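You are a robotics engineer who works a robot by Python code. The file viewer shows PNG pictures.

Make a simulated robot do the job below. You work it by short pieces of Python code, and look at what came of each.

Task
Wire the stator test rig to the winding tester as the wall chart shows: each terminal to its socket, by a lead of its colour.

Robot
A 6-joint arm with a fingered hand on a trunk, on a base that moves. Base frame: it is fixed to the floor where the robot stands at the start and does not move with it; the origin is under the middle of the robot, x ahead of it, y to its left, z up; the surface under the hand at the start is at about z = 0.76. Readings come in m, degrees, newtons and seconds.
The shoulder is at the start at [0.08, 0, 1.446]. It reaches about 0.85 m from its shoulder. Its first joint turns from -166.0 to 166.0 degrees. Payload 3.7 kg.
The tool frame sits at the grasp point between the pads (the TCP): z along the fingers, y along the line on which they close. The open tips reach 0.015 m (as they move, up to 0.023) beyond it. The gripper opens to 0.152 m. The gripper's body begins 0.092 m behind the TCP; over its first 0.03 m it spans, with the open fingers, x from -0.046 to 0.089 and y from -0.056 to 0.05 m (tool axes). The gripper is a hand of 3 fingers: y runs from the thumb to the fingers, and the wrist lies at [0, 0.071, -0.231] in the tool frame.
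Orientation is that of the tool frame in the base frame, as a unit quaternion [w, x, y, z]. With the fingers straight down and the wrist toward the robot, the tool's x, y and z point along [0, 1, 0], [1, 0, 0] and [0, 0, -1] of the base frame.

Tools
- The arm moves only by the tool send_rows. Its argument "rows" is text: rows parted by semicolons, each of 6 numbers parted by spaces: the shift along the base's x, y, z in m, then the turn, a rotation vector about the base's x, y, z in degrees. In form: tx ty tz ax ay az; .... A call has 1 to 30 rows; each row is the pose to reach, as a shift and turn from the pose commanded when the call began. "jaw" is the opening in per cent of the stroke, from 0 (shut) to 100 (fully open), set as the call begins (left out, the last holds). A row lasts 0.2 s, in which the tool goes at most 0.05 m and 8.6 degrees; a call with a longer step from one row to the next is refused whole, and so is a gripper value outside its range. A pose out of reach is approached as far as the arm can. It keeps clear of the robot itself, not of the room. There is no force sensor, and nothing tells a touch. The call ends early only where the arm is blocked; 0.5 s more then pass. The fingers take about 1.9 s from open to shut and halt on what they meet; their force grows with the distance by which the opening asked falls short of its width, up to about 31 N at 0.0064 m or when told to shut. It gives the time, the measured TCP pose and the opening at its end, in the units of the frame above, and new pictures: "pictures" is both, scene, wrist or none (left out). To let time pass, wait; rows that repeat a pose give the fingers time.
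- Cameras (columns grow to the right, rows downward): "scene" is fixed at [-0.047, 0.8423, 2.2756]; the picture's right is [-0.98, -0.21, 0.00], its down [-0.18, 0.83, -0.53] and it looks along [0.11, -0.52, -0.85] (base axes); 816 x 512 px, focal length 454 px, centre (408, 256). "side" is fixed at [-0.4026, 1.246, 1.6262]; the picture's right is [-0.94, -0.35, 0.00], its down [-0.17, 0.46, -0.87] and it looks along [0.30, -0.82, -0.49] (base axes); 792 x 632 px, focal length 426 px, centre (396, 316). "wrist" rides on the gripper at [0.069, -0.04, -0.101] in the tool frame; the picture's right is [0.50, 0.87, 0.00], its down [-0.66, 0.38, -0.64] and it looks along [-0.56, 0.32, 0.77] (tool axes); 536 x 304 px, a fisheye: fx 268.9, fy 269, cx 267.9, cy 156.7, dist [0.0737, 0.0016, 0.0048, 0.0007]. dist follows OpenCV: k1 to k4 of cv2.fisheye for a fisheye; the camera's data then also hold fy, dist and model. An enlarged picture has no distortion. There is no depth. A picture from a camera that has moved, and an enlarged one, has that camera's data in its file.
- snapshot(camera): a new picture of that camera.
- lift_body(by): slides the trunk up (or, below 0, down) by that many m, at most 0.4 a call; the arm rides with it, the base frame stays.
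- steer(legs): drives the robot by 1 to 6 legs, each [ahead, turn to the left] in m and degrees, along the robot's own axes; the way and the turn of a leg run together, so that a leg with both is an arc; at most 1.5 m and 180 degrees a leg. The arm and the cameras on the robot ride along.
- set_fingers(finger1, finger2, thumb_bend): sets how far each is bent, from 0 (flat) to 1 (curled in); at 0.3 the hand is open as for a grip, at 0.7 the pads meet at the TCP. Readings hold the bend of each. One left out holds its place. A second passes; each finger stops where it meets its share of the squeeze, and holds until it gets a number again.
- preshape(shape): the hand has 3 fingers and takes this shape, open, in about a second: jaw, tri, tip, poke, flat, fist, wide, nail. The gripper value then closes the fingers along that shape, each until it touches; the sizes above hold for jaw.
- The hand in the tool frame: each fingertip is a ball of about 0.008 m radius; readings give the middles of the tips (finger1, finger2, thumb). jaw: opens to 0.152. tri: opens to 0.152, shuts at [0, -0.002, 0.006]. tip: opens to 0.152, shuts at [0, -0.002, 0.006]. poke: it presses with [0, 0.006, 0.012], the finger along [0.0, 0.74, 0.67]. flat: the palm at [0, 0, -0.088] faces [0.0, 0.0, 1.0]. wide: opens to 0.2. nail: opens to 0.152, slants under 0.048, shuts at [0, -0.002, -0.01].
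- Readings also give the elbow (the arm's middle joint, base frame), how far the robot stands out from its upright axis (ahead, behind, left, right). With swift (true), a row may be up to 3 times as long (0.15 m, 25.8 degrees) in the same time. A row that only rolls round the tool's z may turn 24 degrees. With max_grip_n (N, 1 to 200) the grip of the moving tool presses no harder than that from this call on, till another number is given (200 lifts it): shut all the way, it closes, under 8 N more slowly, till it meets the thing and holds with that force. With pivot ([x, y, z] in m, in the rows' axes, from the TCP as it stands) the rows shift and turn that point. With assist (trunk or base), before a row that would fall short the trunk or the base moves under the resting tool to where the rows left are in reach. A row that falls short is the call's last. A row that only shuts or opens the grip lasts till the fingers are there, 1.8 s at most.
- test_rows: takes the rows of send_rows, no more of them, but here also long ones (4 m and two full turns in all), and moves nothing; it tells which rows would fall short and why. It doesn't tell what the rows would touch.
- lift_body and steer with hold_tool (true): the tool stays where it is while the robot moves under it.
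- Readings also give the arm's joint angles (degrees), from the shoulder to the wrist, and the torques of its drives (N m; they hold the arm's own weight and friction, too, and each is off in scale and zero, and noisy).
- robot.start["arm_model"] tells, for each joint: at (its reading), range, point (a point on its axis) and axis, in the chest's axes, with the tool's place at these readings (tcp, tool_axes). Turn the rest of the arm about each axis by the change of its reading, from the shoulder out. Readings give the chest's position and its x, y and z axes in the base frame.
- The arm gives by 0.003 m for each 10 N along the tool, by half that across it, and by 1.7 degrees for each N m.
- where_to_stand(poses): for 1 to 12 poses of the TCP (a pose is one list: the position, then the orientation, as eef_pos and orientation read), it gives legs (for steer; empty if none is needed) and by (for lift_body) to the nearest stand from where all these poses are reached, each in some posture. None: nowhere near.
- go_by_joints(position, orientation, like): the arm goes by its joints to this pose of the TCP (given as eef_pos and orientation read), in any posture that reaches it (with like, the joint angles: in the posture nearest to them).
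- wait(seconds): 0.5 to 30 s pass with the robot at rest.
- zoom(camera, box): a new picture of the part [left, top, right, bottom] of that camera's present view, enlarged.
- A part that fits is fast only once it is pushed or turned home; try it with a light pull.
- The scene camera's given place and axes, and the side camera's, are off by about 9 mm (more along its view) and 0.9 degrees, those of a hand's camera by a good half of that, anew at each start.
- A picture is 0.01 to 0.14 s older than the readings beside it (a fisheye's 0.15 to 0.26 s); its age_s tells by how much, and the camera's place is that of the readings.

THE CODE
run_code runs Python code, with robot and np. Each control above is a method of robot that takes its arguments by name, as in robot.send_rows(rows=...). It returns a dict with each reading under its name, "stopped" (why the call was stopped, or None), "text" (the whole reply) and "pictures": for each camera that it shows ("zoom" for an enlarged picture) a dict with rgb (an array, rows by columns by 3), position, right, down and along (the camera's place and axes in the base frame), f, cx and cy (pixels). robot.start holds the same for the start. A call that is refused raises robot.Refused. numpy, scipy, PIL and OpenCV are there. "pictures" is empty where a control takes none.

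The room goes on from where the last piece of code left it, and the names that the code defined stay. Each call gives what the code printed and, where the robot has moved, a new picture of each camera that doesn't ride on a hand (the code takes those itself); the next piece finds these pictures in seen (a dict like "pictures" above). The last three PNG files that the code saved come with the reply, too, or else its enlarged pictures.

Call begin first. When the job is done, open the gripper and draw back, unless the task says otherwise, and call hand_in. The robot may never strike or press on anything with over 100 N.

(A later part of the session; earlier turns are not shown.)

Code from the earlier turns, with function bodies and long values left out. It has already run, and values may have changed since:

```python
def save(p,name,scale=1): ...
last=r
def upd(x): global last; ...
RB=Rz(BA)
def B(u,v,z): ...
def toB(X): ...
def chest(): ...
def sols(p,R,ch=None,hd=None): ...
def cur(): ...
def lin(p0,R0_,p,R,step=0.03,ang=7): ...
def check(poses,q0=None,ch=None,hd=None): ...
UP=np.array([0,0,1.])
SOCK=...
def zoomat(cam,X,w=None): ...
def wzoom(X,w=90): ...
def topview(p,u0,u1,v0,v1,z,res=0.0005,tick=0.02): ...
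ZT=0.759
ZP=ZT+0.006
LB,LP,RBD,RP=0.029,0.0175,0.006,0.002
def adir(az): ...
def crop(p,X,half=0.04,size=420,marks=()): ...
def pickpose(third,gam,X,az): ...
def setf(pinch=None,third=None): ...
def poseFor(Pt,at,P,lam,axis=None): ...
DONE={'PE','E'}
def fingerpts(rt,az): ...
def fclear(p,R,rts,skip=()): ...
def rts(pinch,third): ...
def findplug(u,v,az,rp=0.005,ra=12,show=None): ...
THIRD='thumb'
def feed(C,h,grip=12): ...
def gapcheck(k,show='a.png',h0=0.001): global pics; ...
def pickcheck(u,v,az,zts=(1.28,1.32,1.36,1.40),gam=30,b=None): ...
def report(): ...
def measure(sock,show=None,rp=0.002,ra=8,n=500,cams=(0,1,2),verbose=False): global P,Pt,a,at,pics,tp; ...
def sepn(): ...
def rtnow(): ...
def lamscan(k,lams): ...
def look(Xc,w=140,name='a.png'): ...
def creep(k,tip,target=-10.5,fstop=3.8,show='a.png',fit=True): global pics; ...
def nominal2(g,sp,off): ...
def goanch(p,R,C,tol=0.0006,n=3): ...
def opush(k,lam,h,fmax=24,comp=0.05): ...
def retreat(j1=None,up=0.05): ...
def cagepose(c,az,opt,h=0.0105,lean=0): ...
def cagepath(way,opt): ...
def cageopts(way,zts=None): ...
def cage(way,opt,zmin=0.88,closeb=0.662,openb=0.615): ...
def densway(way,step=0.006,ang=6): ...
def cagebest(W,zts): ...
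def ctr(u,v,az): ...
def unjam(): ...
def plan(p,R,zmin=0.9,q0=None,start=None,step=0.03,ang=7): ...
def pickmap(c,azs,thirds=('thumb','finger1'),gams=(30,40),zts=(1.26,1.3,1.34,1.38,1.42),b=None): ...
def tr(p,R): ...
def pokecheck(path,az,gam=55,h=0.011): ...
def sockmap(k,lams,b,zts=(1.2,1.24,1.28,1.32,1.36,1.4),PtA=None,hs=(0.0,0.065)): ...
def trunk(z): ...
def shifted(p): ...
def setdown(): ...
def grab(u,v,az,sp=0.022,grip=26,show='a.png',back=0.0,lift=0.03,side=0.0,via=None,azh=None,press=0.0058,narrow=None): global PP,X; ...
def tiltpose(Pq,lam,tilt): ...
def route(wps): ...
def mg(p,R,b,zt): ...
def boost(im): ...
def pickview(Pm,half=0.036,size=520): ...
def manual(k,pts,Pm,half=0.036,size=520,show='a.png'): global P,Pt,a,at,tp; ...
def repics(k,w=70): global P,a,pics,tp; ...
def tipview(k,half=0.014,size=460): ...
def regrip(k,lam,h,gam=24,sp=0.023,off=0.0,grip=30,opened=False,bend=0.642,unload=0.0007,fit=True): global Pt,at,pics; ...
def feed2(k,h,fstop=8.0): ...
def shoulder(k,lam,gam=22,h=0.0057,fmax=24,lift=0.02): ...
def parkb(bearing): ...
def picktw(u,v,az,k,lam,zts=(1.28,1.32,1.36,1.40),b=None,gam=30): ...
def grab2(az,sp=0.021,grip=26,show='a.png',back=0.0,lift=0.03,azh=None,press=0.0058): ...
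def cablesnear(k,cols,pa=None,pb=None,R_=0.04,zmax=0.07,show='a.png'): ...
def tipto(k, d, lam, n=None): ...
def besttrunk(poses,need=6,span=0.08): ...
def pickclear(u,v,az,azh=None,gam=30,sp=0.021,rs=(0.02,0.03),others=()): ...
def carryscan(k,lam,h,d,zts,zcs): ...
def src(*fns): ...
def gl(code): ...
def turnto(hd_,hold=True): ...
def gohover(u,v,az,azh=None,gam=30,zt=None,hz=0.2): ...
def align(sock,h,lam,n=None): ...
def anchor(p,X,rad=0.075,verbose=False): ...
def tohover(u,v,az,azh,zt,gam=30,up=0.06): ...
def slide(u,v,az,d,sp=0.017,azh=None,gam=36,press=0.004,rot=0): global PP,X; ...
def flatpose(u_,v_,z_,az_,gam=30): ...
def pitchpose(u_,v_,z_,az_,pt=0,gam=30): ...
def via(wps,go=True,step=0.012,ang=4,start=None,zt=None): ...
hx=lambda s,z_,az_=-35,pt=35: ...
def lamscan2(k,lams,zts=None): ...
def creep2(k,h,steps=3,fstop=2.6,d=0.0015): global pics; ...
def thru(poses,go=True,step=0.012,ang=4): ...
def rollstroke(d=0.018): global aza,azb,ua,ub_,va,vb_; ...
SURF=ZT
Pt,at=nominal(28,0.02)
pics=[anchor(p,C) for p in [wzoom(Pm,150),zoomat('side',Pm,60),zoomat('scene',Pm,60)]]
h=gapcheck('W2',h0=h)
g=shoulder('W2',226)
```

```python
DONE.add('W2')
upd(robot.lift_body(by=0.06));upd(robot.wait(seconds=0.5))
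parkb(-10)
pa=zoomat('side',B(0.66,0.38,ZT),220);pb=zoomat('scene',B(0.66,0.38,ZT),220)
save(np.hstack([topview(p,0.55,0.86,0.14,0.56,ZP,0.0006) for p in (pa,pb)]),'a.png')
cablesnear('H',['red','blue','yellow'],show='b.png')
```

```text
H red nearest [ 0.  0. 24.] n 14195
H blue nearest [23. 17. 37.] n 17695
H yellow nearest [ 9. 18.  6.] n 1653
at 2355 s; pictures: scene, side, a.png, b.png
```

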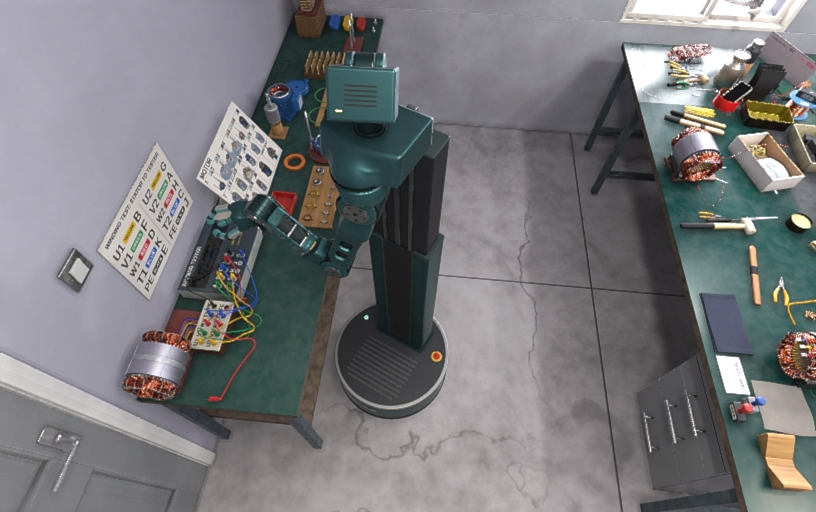

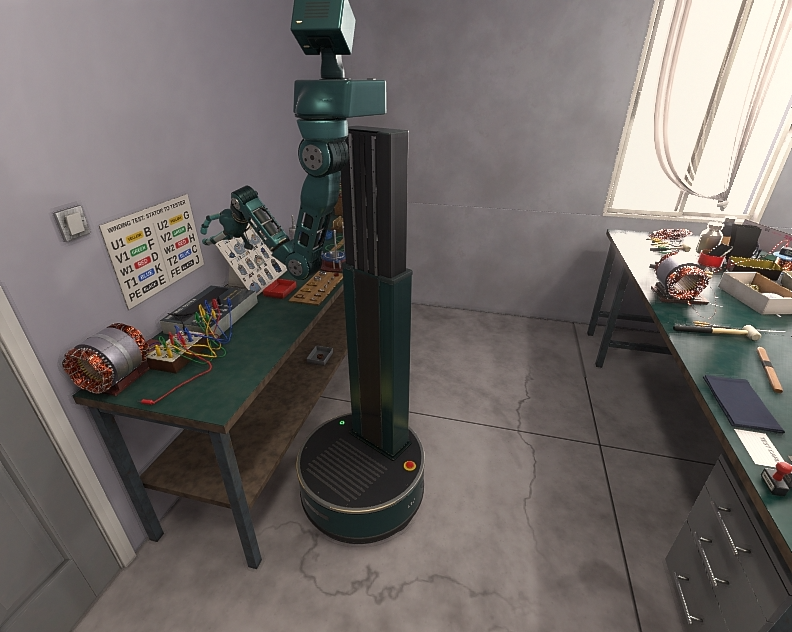

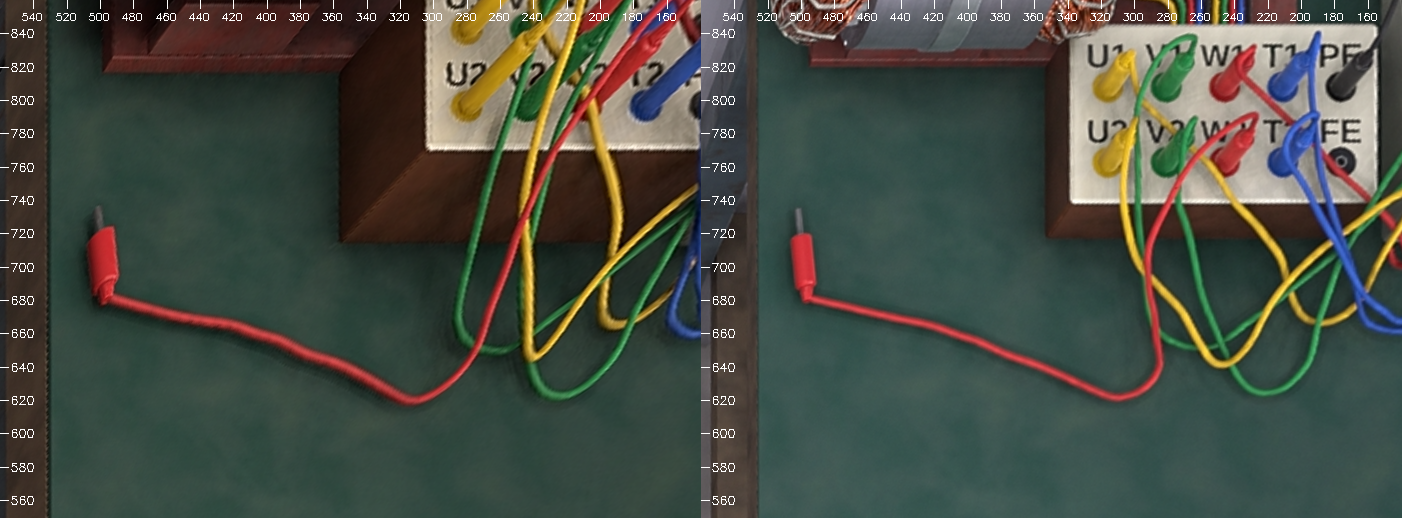

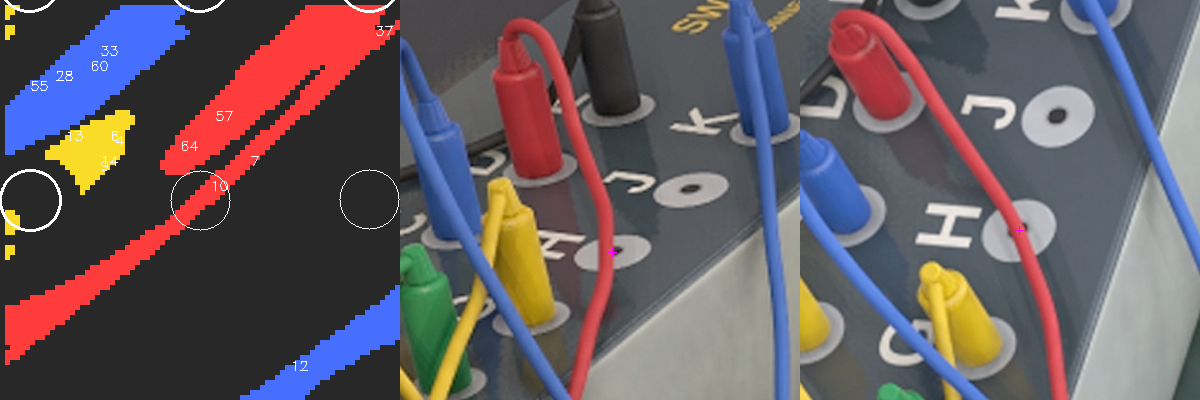

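```python
r2=findplug(0.717,0.499,3,show='b.png')
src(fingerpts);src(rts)
cab=np.array([[0.681,0.495],[0.672,0.46],[0.665,0.42],[0.651,0.38],[0.635,0.34],[0.621,0.31]])
def cabclear(u,v,az,cab,gam=30,azh=None,rs=(0.02,0.03),sp=0.0215):
    azh=az if azh is None else azh
    Xg=B(u,v,SURF+0.0105)-adir(az)*sp;p,R=pickpose(THIRD,gam,Xg,azh);rr_=rts(*rs);out=[]
    cc=np.vstack([np.linspace(cab[i],cab[i+1],12) for i in range(len(cab)-1)]);cc=np.c_[cc,np.full(len(cc),SURF+0.002)]
    for nm,r_,a_ in zip(('f1','f2'),rr_,(30,150)):
        P_,rr=fingerpts(r_,a_);Wb=(p+P_@R.T)@RB
        out.append((nm,'cable %.1f'%((np.linalg.norm(Wb[:,None]-cc[None],axis=2).min(1)-rr-0.002).min()*1000),'table',((Wb[:,2]-rr-SURF)*1000).round(1).tolist()))
    print(gam,azh,out)
for g in (30,33,36): cabclear(*r2,cab,g)
pickcheck(*r2,zts=(1.20,1.22,1.25))
```

```text
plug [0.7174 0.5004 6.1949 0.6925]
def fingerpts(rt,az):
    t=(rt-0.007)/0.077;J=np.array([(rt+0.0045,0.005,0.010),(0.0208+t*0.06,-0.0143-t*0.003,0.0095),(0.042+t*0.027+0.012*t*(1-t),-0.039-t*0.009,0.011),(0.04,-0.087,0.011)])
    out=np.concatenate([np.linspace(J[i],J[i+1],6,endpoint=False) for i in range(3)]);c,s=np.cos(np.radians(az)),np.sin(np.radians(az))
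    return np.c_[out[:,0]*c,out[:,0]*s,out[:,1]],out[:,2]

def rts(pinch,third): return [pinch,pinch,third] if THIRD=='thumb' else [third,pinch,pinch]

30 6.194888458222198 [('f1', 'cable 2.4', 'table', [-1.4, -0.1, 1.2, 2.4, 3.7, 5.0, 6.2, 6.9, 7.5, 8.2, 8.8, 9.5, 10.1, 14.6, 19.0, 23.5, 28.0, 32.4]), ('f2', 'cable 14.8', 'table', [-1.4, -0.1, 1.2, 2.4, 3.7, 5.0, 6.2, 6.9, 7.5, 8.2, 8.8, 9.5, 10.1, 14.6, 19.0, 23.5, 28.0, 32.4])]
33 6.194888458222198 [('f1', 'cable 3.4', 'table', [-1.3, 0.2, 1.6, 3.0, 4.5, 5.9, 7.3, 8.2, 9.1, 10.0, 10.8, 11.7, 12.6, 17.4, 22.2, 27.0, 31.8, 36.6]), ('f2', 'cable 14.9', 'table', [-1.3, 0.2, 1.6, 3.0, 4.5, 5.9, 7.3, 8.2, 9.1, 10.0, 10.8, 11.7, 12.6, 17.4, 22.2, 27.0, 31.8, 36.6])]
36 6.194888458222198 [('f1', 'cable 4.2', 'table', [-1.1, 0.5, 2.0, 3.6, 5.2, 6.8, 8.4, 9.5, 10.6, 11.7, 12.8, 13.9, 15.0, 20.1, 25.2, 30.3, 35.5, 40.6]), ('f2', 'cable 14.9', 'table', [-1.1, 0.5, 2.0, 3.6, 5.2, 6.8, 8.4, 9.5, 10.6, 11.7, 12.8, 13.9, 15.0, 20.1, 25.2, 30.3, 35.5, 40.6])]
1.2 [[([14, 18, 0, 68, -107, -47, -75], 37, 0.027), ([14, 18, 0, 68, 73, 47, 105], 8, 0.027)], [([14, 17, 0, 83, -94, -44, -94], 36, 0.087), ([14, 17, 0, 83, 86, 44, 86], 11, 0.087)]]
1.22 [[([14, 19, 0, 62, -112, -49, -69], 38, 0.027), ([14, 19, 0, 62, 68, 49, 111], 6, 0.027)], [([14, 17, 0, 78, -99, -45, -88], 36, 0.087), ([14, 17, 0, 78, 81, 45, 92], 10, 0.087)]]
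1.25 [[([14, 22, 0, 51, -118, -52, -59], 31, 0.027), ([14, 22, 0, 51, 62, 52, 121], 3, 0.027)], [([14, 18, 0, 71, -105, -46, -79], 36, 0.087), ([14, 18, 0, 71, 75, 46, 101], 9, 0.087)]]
at 2355 s; pictures: b.png
```

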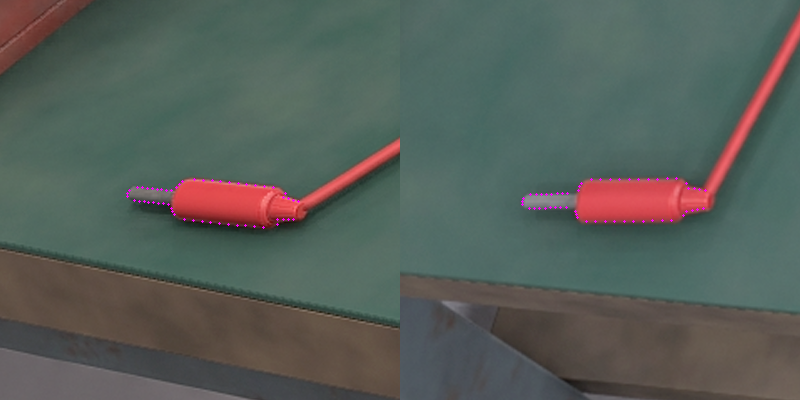

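```python
setf(0.56,0.56);setf(0.644,0.6)
tohover(*r2,r2[2],1.24,gam=31)
res=grab(*r2,sp=0.0205,narrow=0.648,press=0.0052,side=0.0);print(res)
```

```text
via [  14.   18.    0.   74. -101.  -45.  -84.] 36
hover q [13.8, 18.1, 0.0, 66.9, -107.2, -47.1, -74.3]
wrist fit [0.7177 0.5023 6.425  0.6353]
wrist fit [0.7185 0.5022 6.4346 0.6437]
wrist fit [0.7158 0.5014 6.6275 0.6405]
at [ 0.3  0.6 -0.4]
down [ 0.4  0.2 -0.8] [0.64, 0.64] sep 33.7 F 10.5
closed [ 3.6  1.5 -1. ] [0.65, 0.65] sep 27.7 F 8.3
again [2.8 2.6 0.1] [0.67, 0.66] sep 23.6 F 3.1
up [4.3 2.7 8.8] [0.67, 0.66] sep 23.6 F -0.9
[[0.0108, 0.0066, 0.0075], [-0.0128, 0.0069, 0.0079], [0.0003, -0.0287, 0.0061]]
inhand sc 0.46 gamma 31.0 yaw 6.6 sp 18.8 off 3.2 side 1.3
3.156954802859589
at 2383 s; pictures: scene, side, a.png
```

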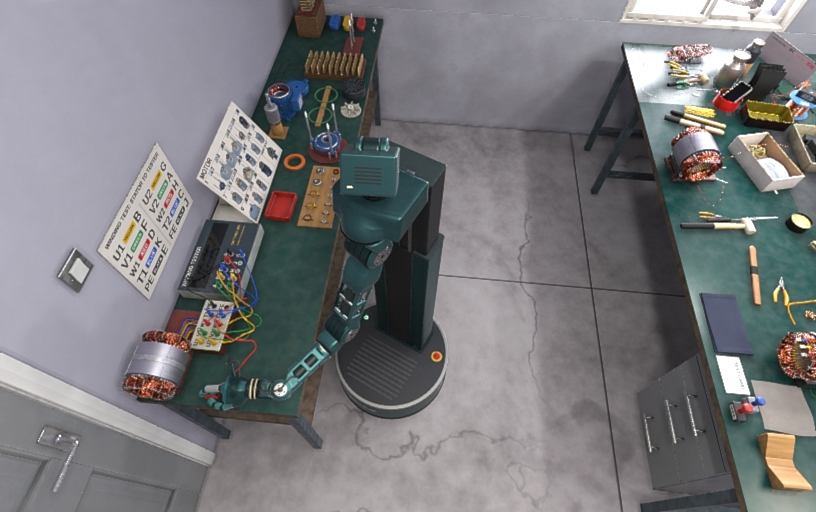

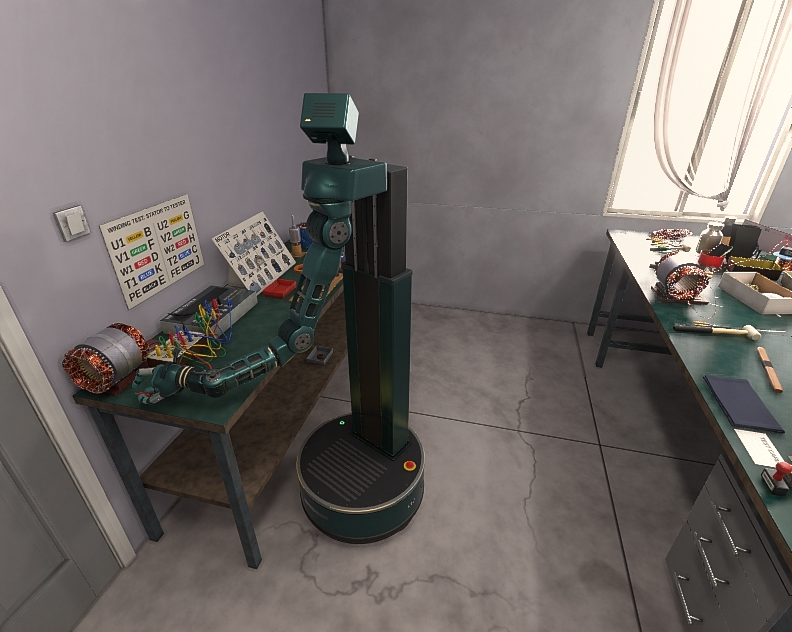

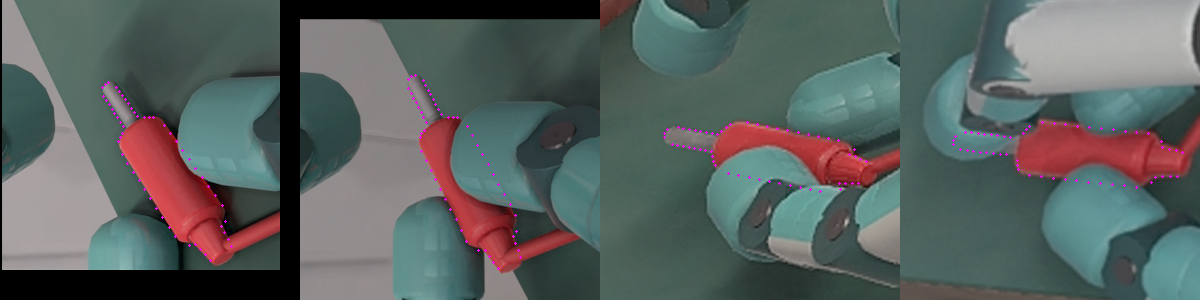

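```python
setf(None,0.64)
lamscan2('H',[215,225,235,245,255,265],[1.34,1.37,1.40])
p0,R0_=cur();ch,hd=chest()
for z in (1.37,1.40):
  for lam in (230,245):
    dz=z-ch[2]
    p,R=poseFor(Pt,at,SOCK['H']+UP*(LP+0.05)+B(-0.012,-0.012,0),lam)
    q0=[q for q in sols(p0+UP*dz,R0_,ch+UP*dz,hd) if q[5]<0][0]
    cc=lin(p0+UP*dz,R0_,p,R,0.012,4);print(z,lam,check(cc,q0,ch+UP*dz,hd),toB(p),toB(p0+UP*dz))
```

```text
215 (8.5, 'tester') (3.3, 'G') [[12, 9], [18, 15], [25, 22]]
225 (8.5, 'tester') (6.8, 'G') [[15, 12], [22, 18], [29, 25]]
235 (8.5, 'tester') (7.8, 'tester') [[19, 16], [25, 22], [28, 29]]
245 (8.5, 'tester') (7.8, 'tester') [[23, 20], [30, 26], [22, 28]]
255 (8.5, 'tester') (7.8, 'tester') [[27, 24], [26, 30], [13, 20]]
265 (-2.4, 'K') (-2.5, 'K') [[28, 28], [17, 23], [-1, 9]]
1.37 230 {'ok': np.True_, 'margin': np.float64(11.2), 'clear': (0.14028850542516824, 'tester', 0), 'jump': 3, 'q': array([  83.9,   32.7,    0. ,   73.4,  -11.3, -103.8,  -67.3])} [0.7221 0.0321 0.9084] [0.6945 0.4992 0.9371]
1.37 245 {'ok': np.True_, 'margin': np.float64(16.7), 'clear': (0.13773636899930525, 'tester', 0), 'jump': 4, 'q': array([ 85.4,  35.8,   0. ,  67.7, -10. , -98.3, -82.7])} [0.7248 0.0301 0.9084] [0.6945 0.4992 0.9371]
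1.4 230 {'ok': np.True_, 'margin': np.float64(17.2), 'clear': (0.14027964888782885, 'tester', 0), 'jump': 4, 'q': array([ 83.9,  32.2,   0. ,  67.9, -11.1, -97.8, -66.1])} [0.7221 0.0321 0.9084] [0.6945 0.4992 0.9671]
1.4 245 {'ok': np.True_, 'margin': np.float64(22.7), 'clear': (0.1377272936967328, 'tester', 0), 'jump': 5, 'q': array([ 85.4,  35.5,   0. ,  61.8,  -9.9, -92.1, -81.6])} [0.7248 0.0301 0.9084] [0.6945 0.4992 0.9671]
at 2383 s; pictures: scene, side
```

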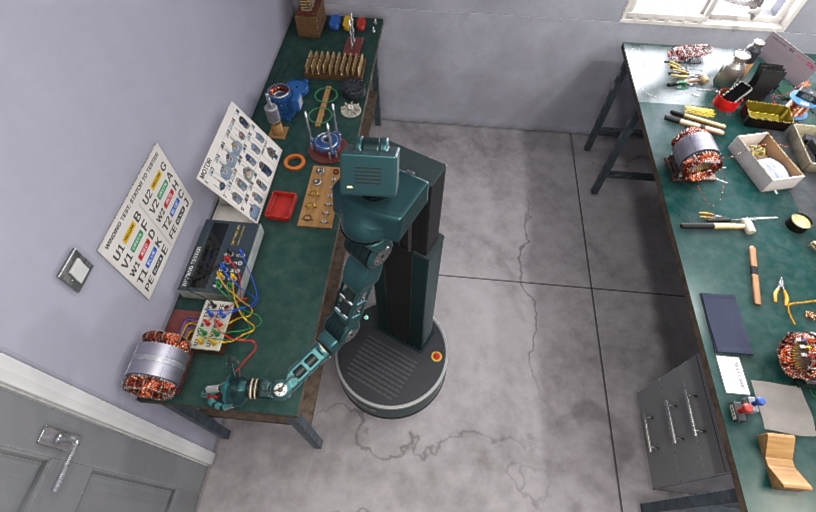

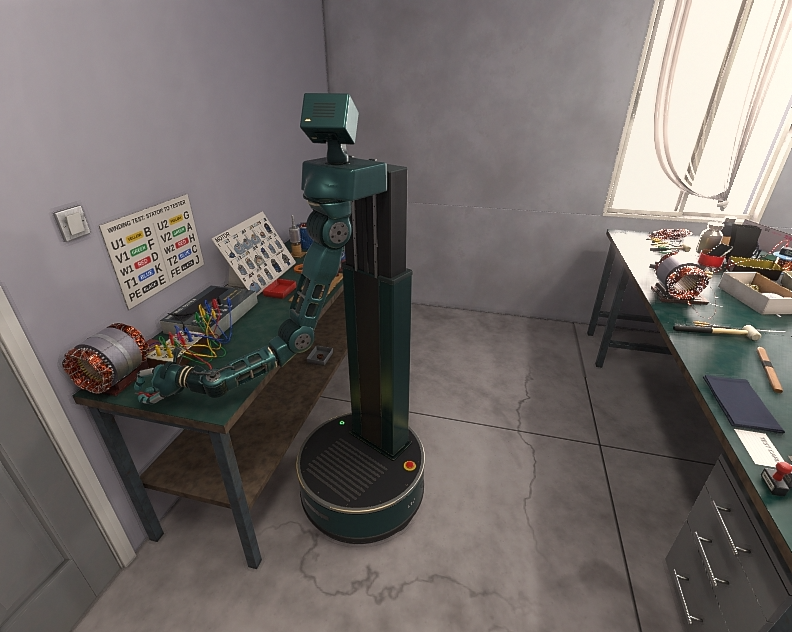

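```python
upd(robot.lift_body(by=0.15));upd(robot.wait(seconds=0.5));print(sepn(),last['bend'])
via([(0.66,0.36,0.96,-10,-10),(0.66,0.22,0.965,-30,-35)])
look(B(0.69,0.22,0.86),200,'a.png')
```

```text
23.605296015936766 [0.67, 0.66, 0.64]
{'ok': np.True_, 'margin': np.float64(23.4), 'clear': (0.20478364710403596, 'stator', 0), 'jump': 4, 'q': array([  41.9,   10.1,    0. ,  108.7,  -49. ,  -74.2, -133.2])}
sep 23.605296015936766 [0.67, 0.66, 0.64]
at 2392 s; pictures: scene, side, a.png
```

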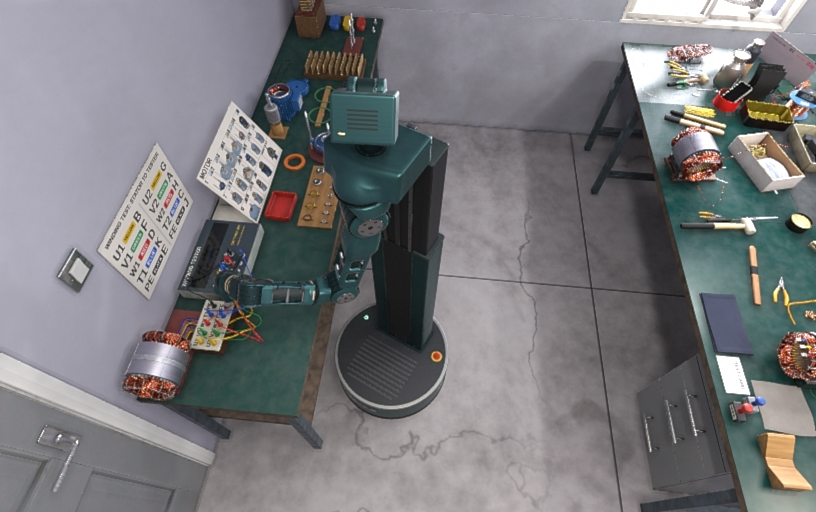

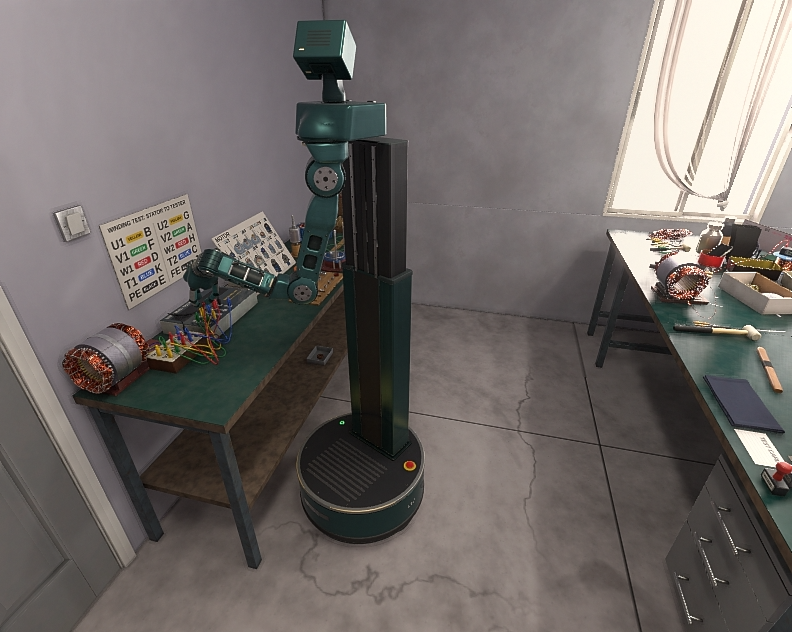

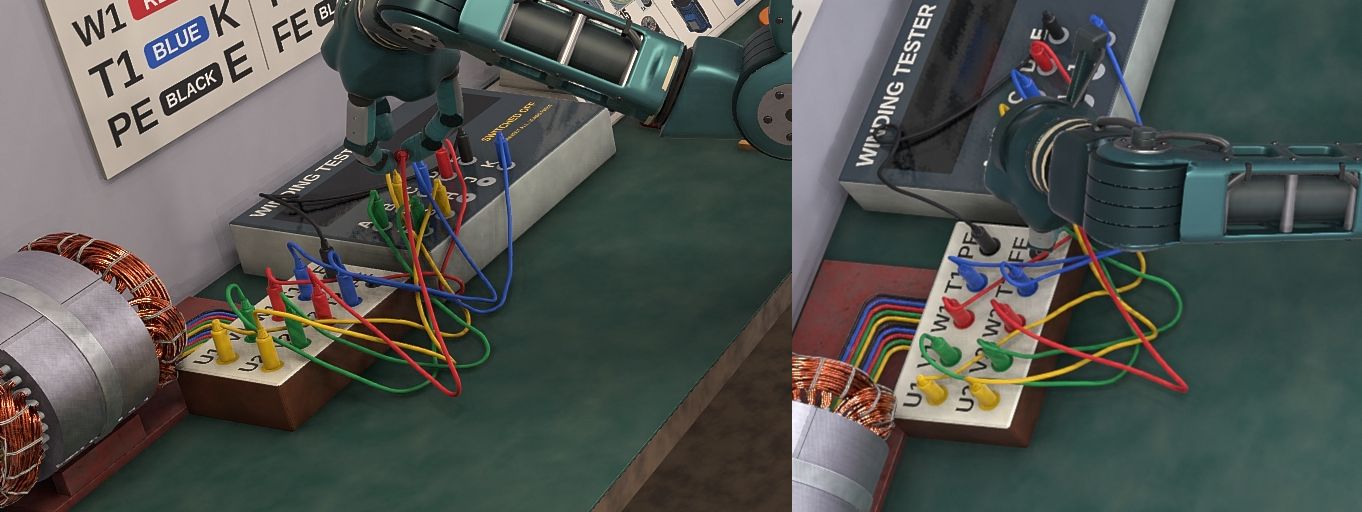

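```python
thru([poseFor(Pt,at,SOCK['H']+UP*(LP+0.075)+B(-0.03,0.0,0),238),poseFor(Pt,at,SOCK['H']+UP*(LP+0.045)+B(-0.012,-0.012,0),238)])
measure('H','a.png',rp=0.003,ra=10,n=1000);report()
pw=wzoom(SOCK['H']+UP*0.01,170);save(pw['rgb'],'b.png')
```

```text
{'ok': np.True_, 'margin': np.float64(9.7), 'clear': (0.1339854025030123, 'tester', 0), 'jump': 3, 'q': array([ 85. ,  34. ,   0. ,  66. , -10.6, -96.1, -74.8])} twist 84
sep 23.605296015936766 [0.68, 0.66, 0.64]
H tip [ -8.9 -12.4  43.8] tilt [ 0.4 -0.4] sc 0.44 moved 3.9mm 0.8deg [4, 4, 4] [0.68, 0.66, 0.64]
gamma 30.9 yaw 5.8 sp 21.4 off 5.2 side -0.4
at 2401 s; pictures: scene, side, a.png, b.png
```

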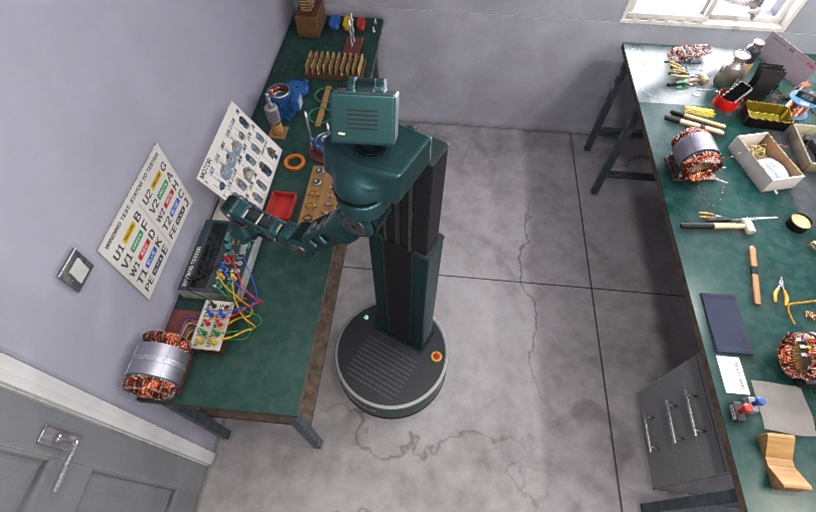

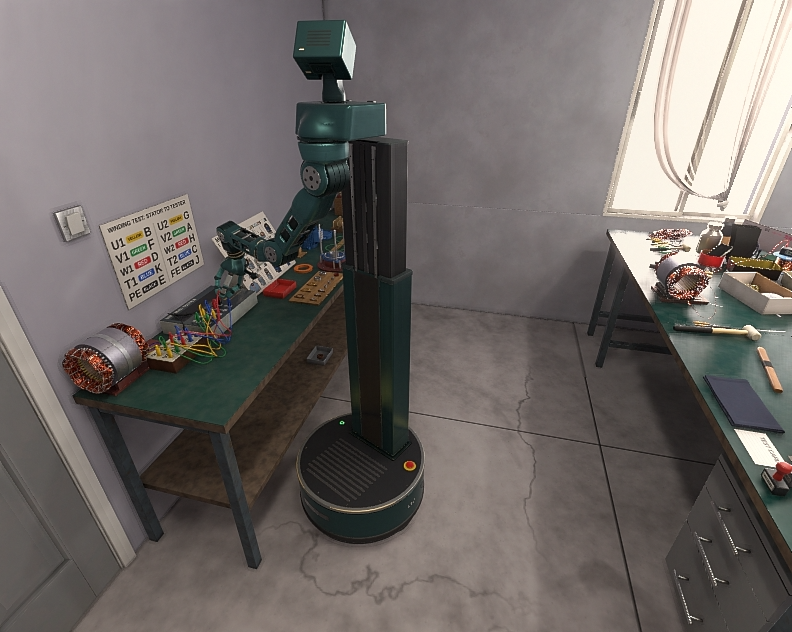

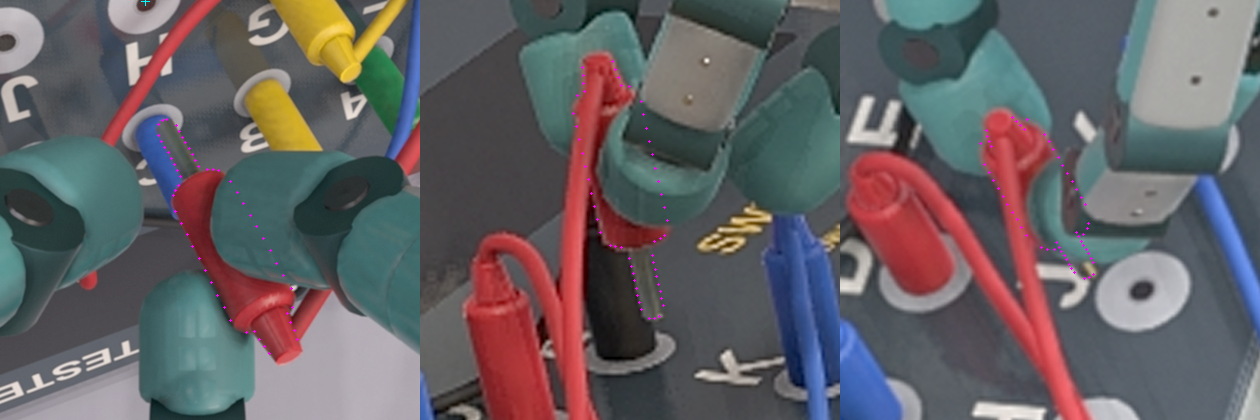

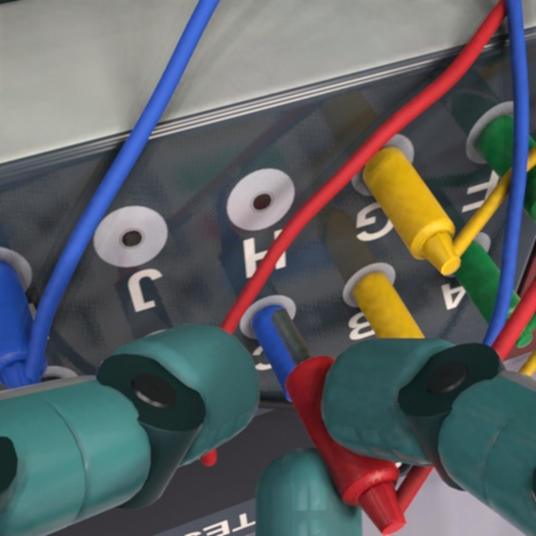

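```python
C=SOCK['H'];pwa=anchor(pw,C);psa=anchor(zoomat('scene',C+UP*0.02,70),C)
print(toB(np.array(pw['position'])-C))
cablesnear('H',['red'],pa=pwa,pb=psa,zmax=0.045)
```

```text
[-0.1335 -0.0501  0.1466]
H red nearest [ 0.  0. 15.] n 1649
at 2401 s; pictures: a.png
```

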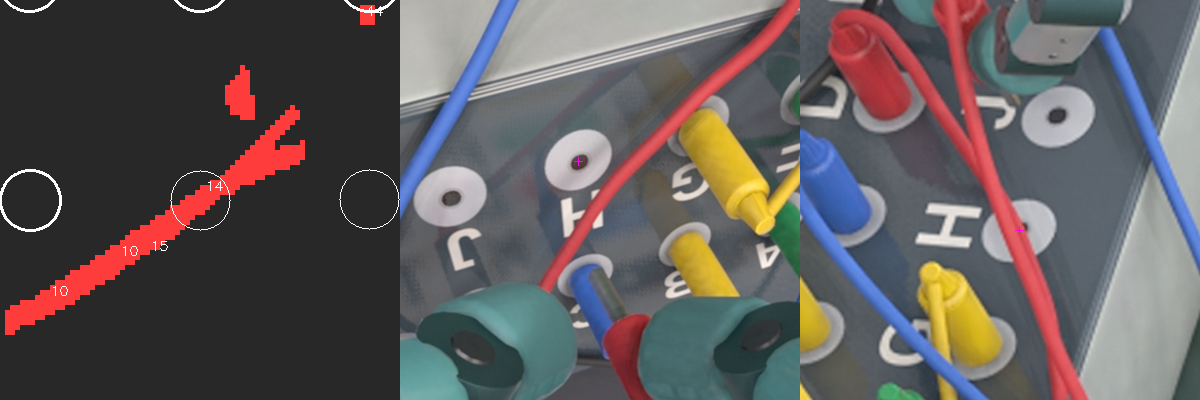

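```python
for lam in (238,248):
  for d in [(-12,-9,6),(0,0,6),(8,6,6),(12,9,6),(15,8,6),(18,8,6),(12,14,6),(6,14,6),(15,8,9),(18,10,9)]:
    p,R=poseFor(Pt,at,SOCK['H']+UP*LP+B(*d)*0.001,lam);print(lam,d,fclear(p,R,rtnow(),['H']))
```

```text
238 (-12, -9, 6) (21.9, 'tester')
238 (0, 0, 6) (20.2, 'G')
238 (8, 6, 6) (11.7, 'G')
238 (12, 9, 6) (8.0, 'G')
238 (15, 8, 6) (8.5, 'G')
238 (18, 8, 6) (7.4, 'C')
238 (12, 14, 6) (3.8, 'G')
238 (6, 14, 6) (6.1, 'G')
238 (15, 8, 9) (9.9, 'G')
238 (18, 10, 9) (8.3, 'G')
248 (-12, -9, 6) (21.7, 'tester')
248 (0, 0, 6) (19.7, 'K')
248 (8, 6, 6) (14.1, 'C')
248 (12, 9, 6) (10.3, 'C')
248 (15, 8, 6) (8.0, 'C')
248 (18, 8, 6) (5.8, 'C')
248 (12, 14, 6) (6.4, 'G')
248 (6, 14, 6) (8.6, 'G')
248 (15, 8, 9) (10.0, 'C')
248 (18, 10, 9) (7.9, 'C')
at 2401 s; pictures: none, as the robot has not moved
```

```python
tipto('H',(-11,-9,22),241);tipto('H',(-11,-9,6),241)
tipto('H',(0,0,6),241);tipto('H',(14,11,6),241);print(sepn(),last['bend'])
im1=crop(wzoom(C+UP*0.01,170),C+UP*0.01,0.05,450,[C])
tipto('H',(0,0,6),241)
tip=measure('H','a.png',rp=0.002,ra=6,n=500);report()
save(np.hstack([im1,crop(pics[0],C+UP*0.01,0.05,450,[C])]),'b.png')
cablesnear('H',['red'],pa=pics[0],pb=pics[2],zmax=0.02,show='c.png')
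```

```text
tipto (-11, -9, 22) (29.9, 'K')
tipto (-11, -9, 6) (21.7, 'tester')
tipto (0, 0, 6) (21.4, 'G')
tipto (14, 11, 6) (7.2, 'G')
23.13676727635043 [0.68, 0.66, 0.64]
tipto (0, 0, 6) (6.0, 'G')
H tip [ 0.1 -1.3  8.8] tilt [-0.2 -0.1] sc 0.40 moved 2.3mm 0.6deg [3, 3, 3] [0.68, 0.66, 0.64]
gamma 31.4 yaw 6.1 sp 19.9 off 3.9 side 0.2
H red nearest [-5. -0. 12.] n 817
at 2409 s; pictures: scene, side, a.png, b.png, c.png
```

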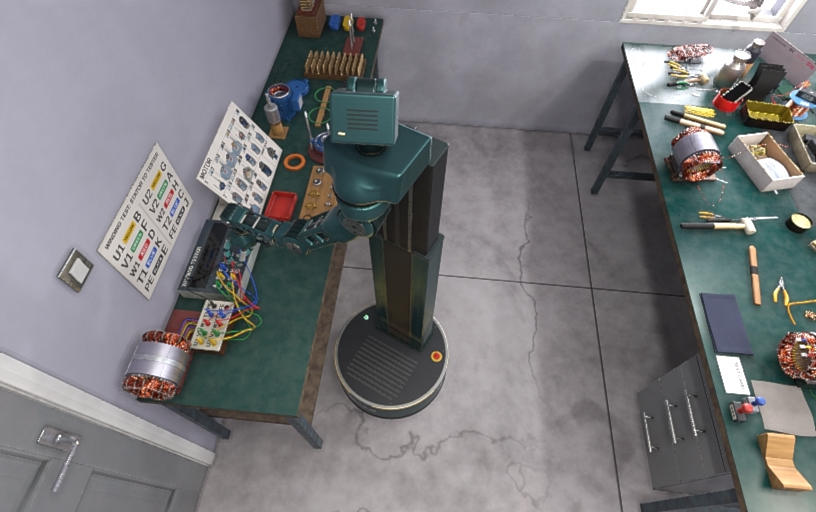

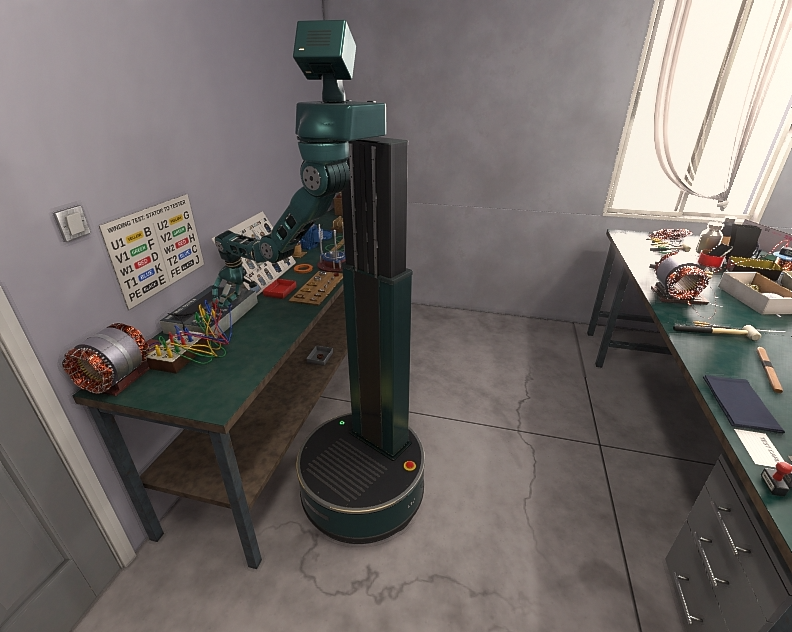

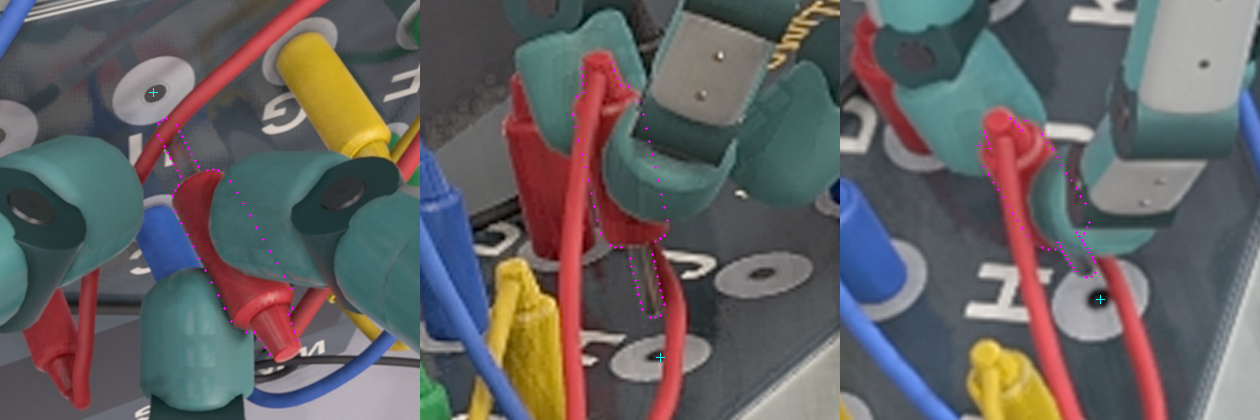

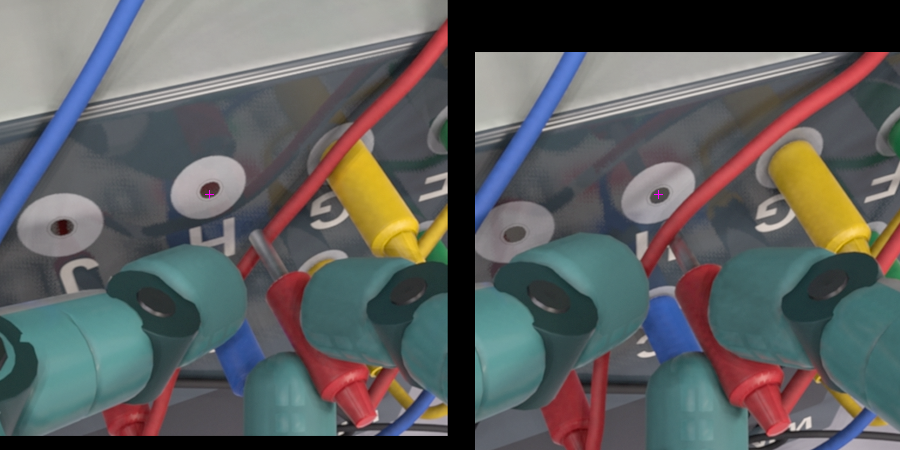

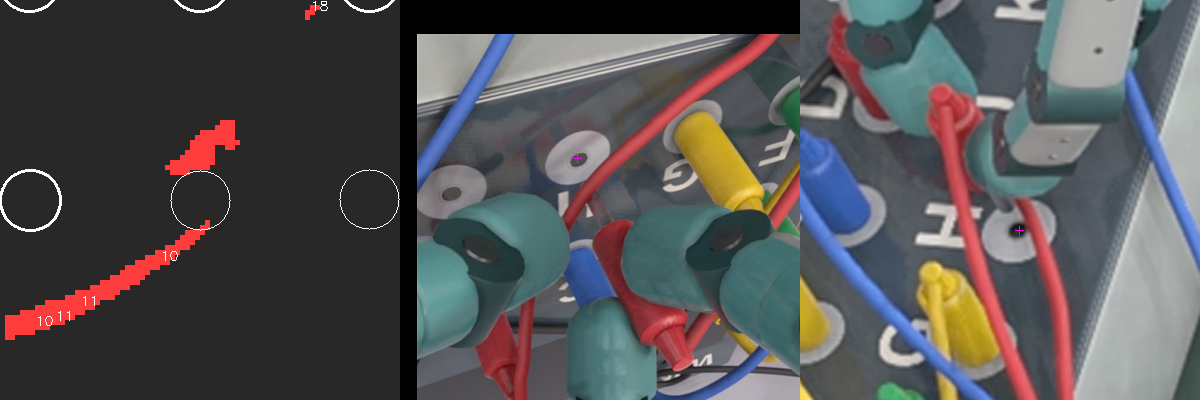

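```python
tipto('H',(0,0,3.5),241);tipto('H',(-17,-9,3.5),241);print(sepn(),last['bend'])
im1=crop(wzoom(C+UP*0.01,170),C+UP*0.01,0.05,450,[C])
tipto('H',(0,0,5),241)
tip=measure('H','a.png',rp=0.002,ra=6,n=500);report()
save(np.hstack([im1,crop(pics[0],C+UP*0.01,0.05,450,[C])]),'b.png')
cablesnear('H',['red'],pa=pics[0],pb=pics[2],zmax=0.02,show='c.png')
```

```text
tipto (0, 0, 3.5) (17.5, 'tester')
tipto (-17, -9, 3.5) (17.9, 'tester')
23.13676727635043 [0.68, 0.66, 0.64]
tipto (0, 0, 5) (17.5, 'tester')
H tip [-0.4 -0.5  5.5] tilt [0.3 0.6] sc 0.45 moved 0.8mm 0.9deg [2, 2, 2] [0.68, 0.66, 0.64]
gamma 30.5 yaw 6.1 sp 20.1 off 4.4 side 0.2
H red nearest [ 1.  0. 14.] n 861
at 2414 s; pictures: scene, side, a.png, b.png, c.png
```

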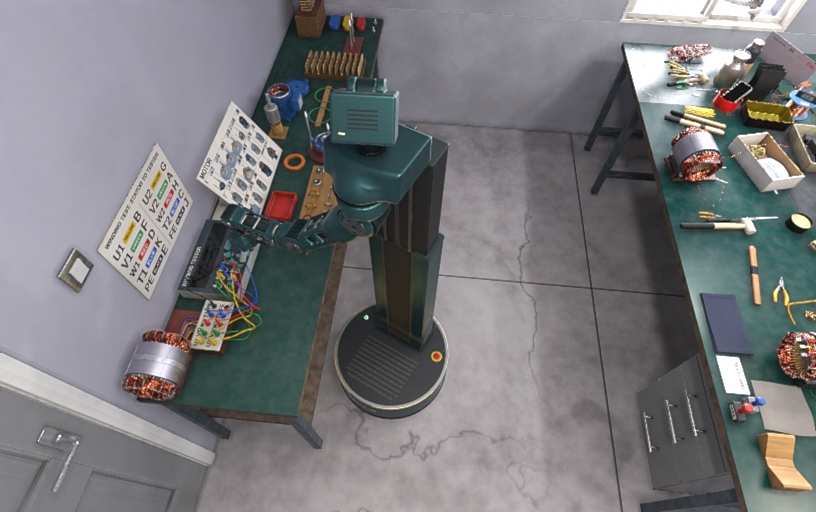

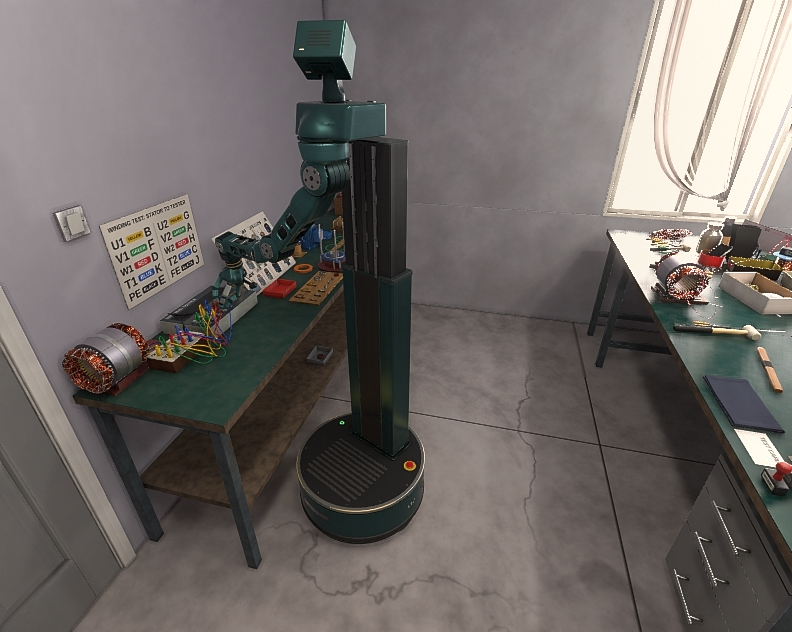

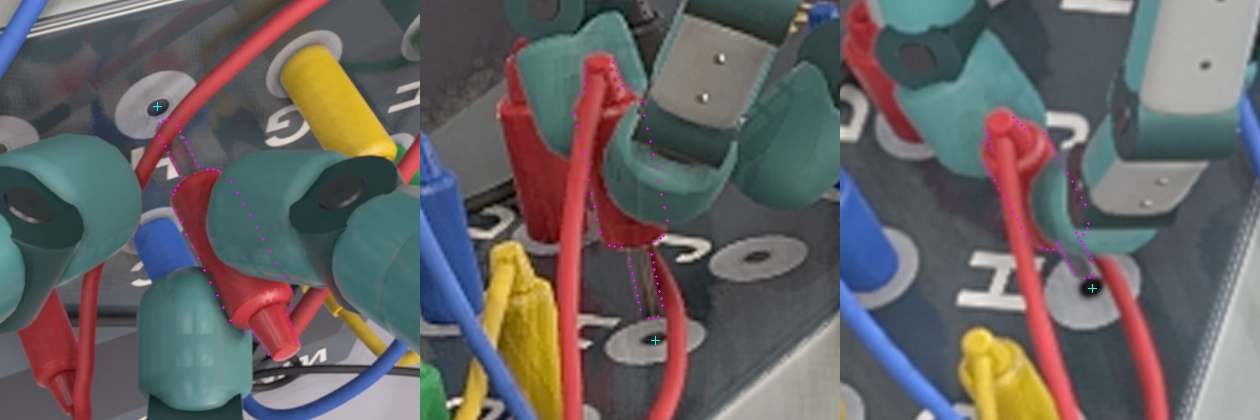

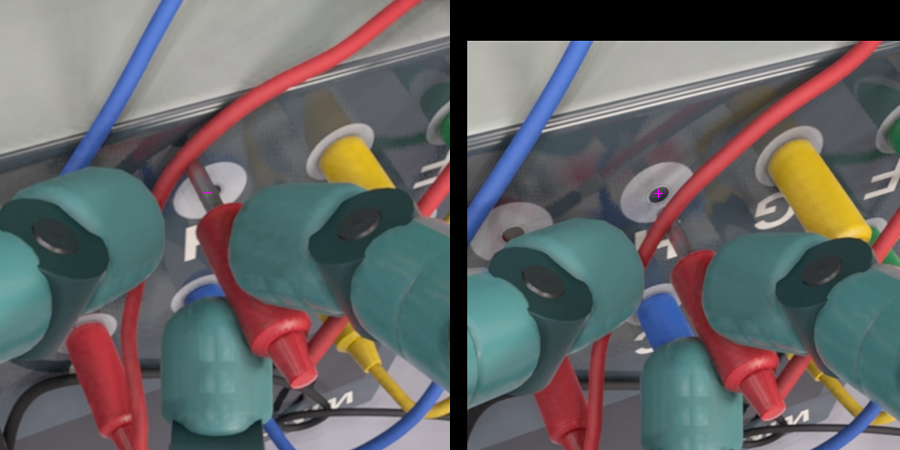

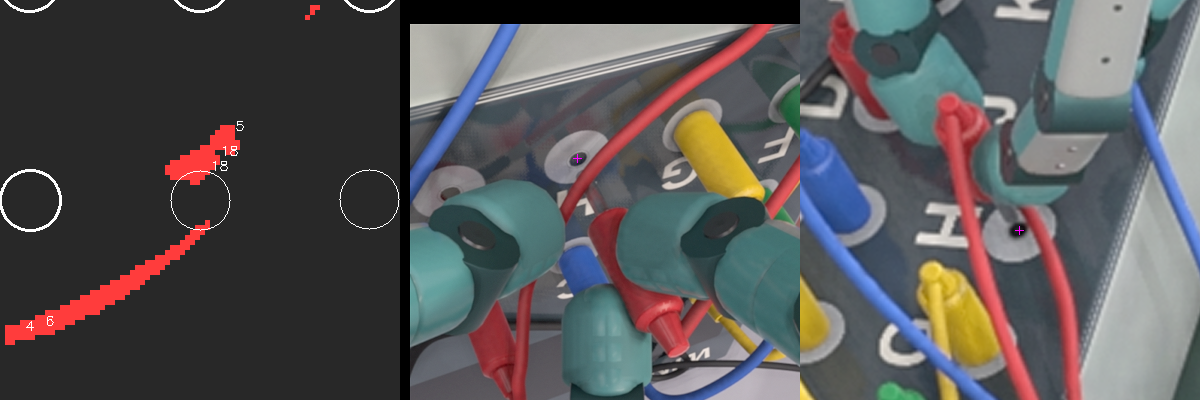

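```python
tipto('H',(2,2,26),241);tipto('H',(-11,-9,26),241);tipto('H',(-11,-9,3.5),241)
tip=measure('H','a.png',rp=0.002,ra=6,n=500);report()
cablesnear('H',['red'],pa=pics[0],pb=pics[2],zmax=0.02,show='c.png')
```

```text
tipto (2, 2, 26) (20.0, 'tester')
tipto (-11, -9, 26) (27.2, 'G')
tipto (-11, -9, 3.5) (18.1, 'tester')
H tip [-10.   -9.3   2.5] tilt [ 2.3 -0. ] sc 0.44 moved 0.9mm 2.1deg [1, 3, 2] [0.68, 0.66, 0.64]
gamma 29.9 yaw 4.1 sp 20.4 off 5.1 side 1.0
H red nearest [-1. -2. 11.] n 1936
at 2420 s; pictures: scene, side, a.png, c.png
```

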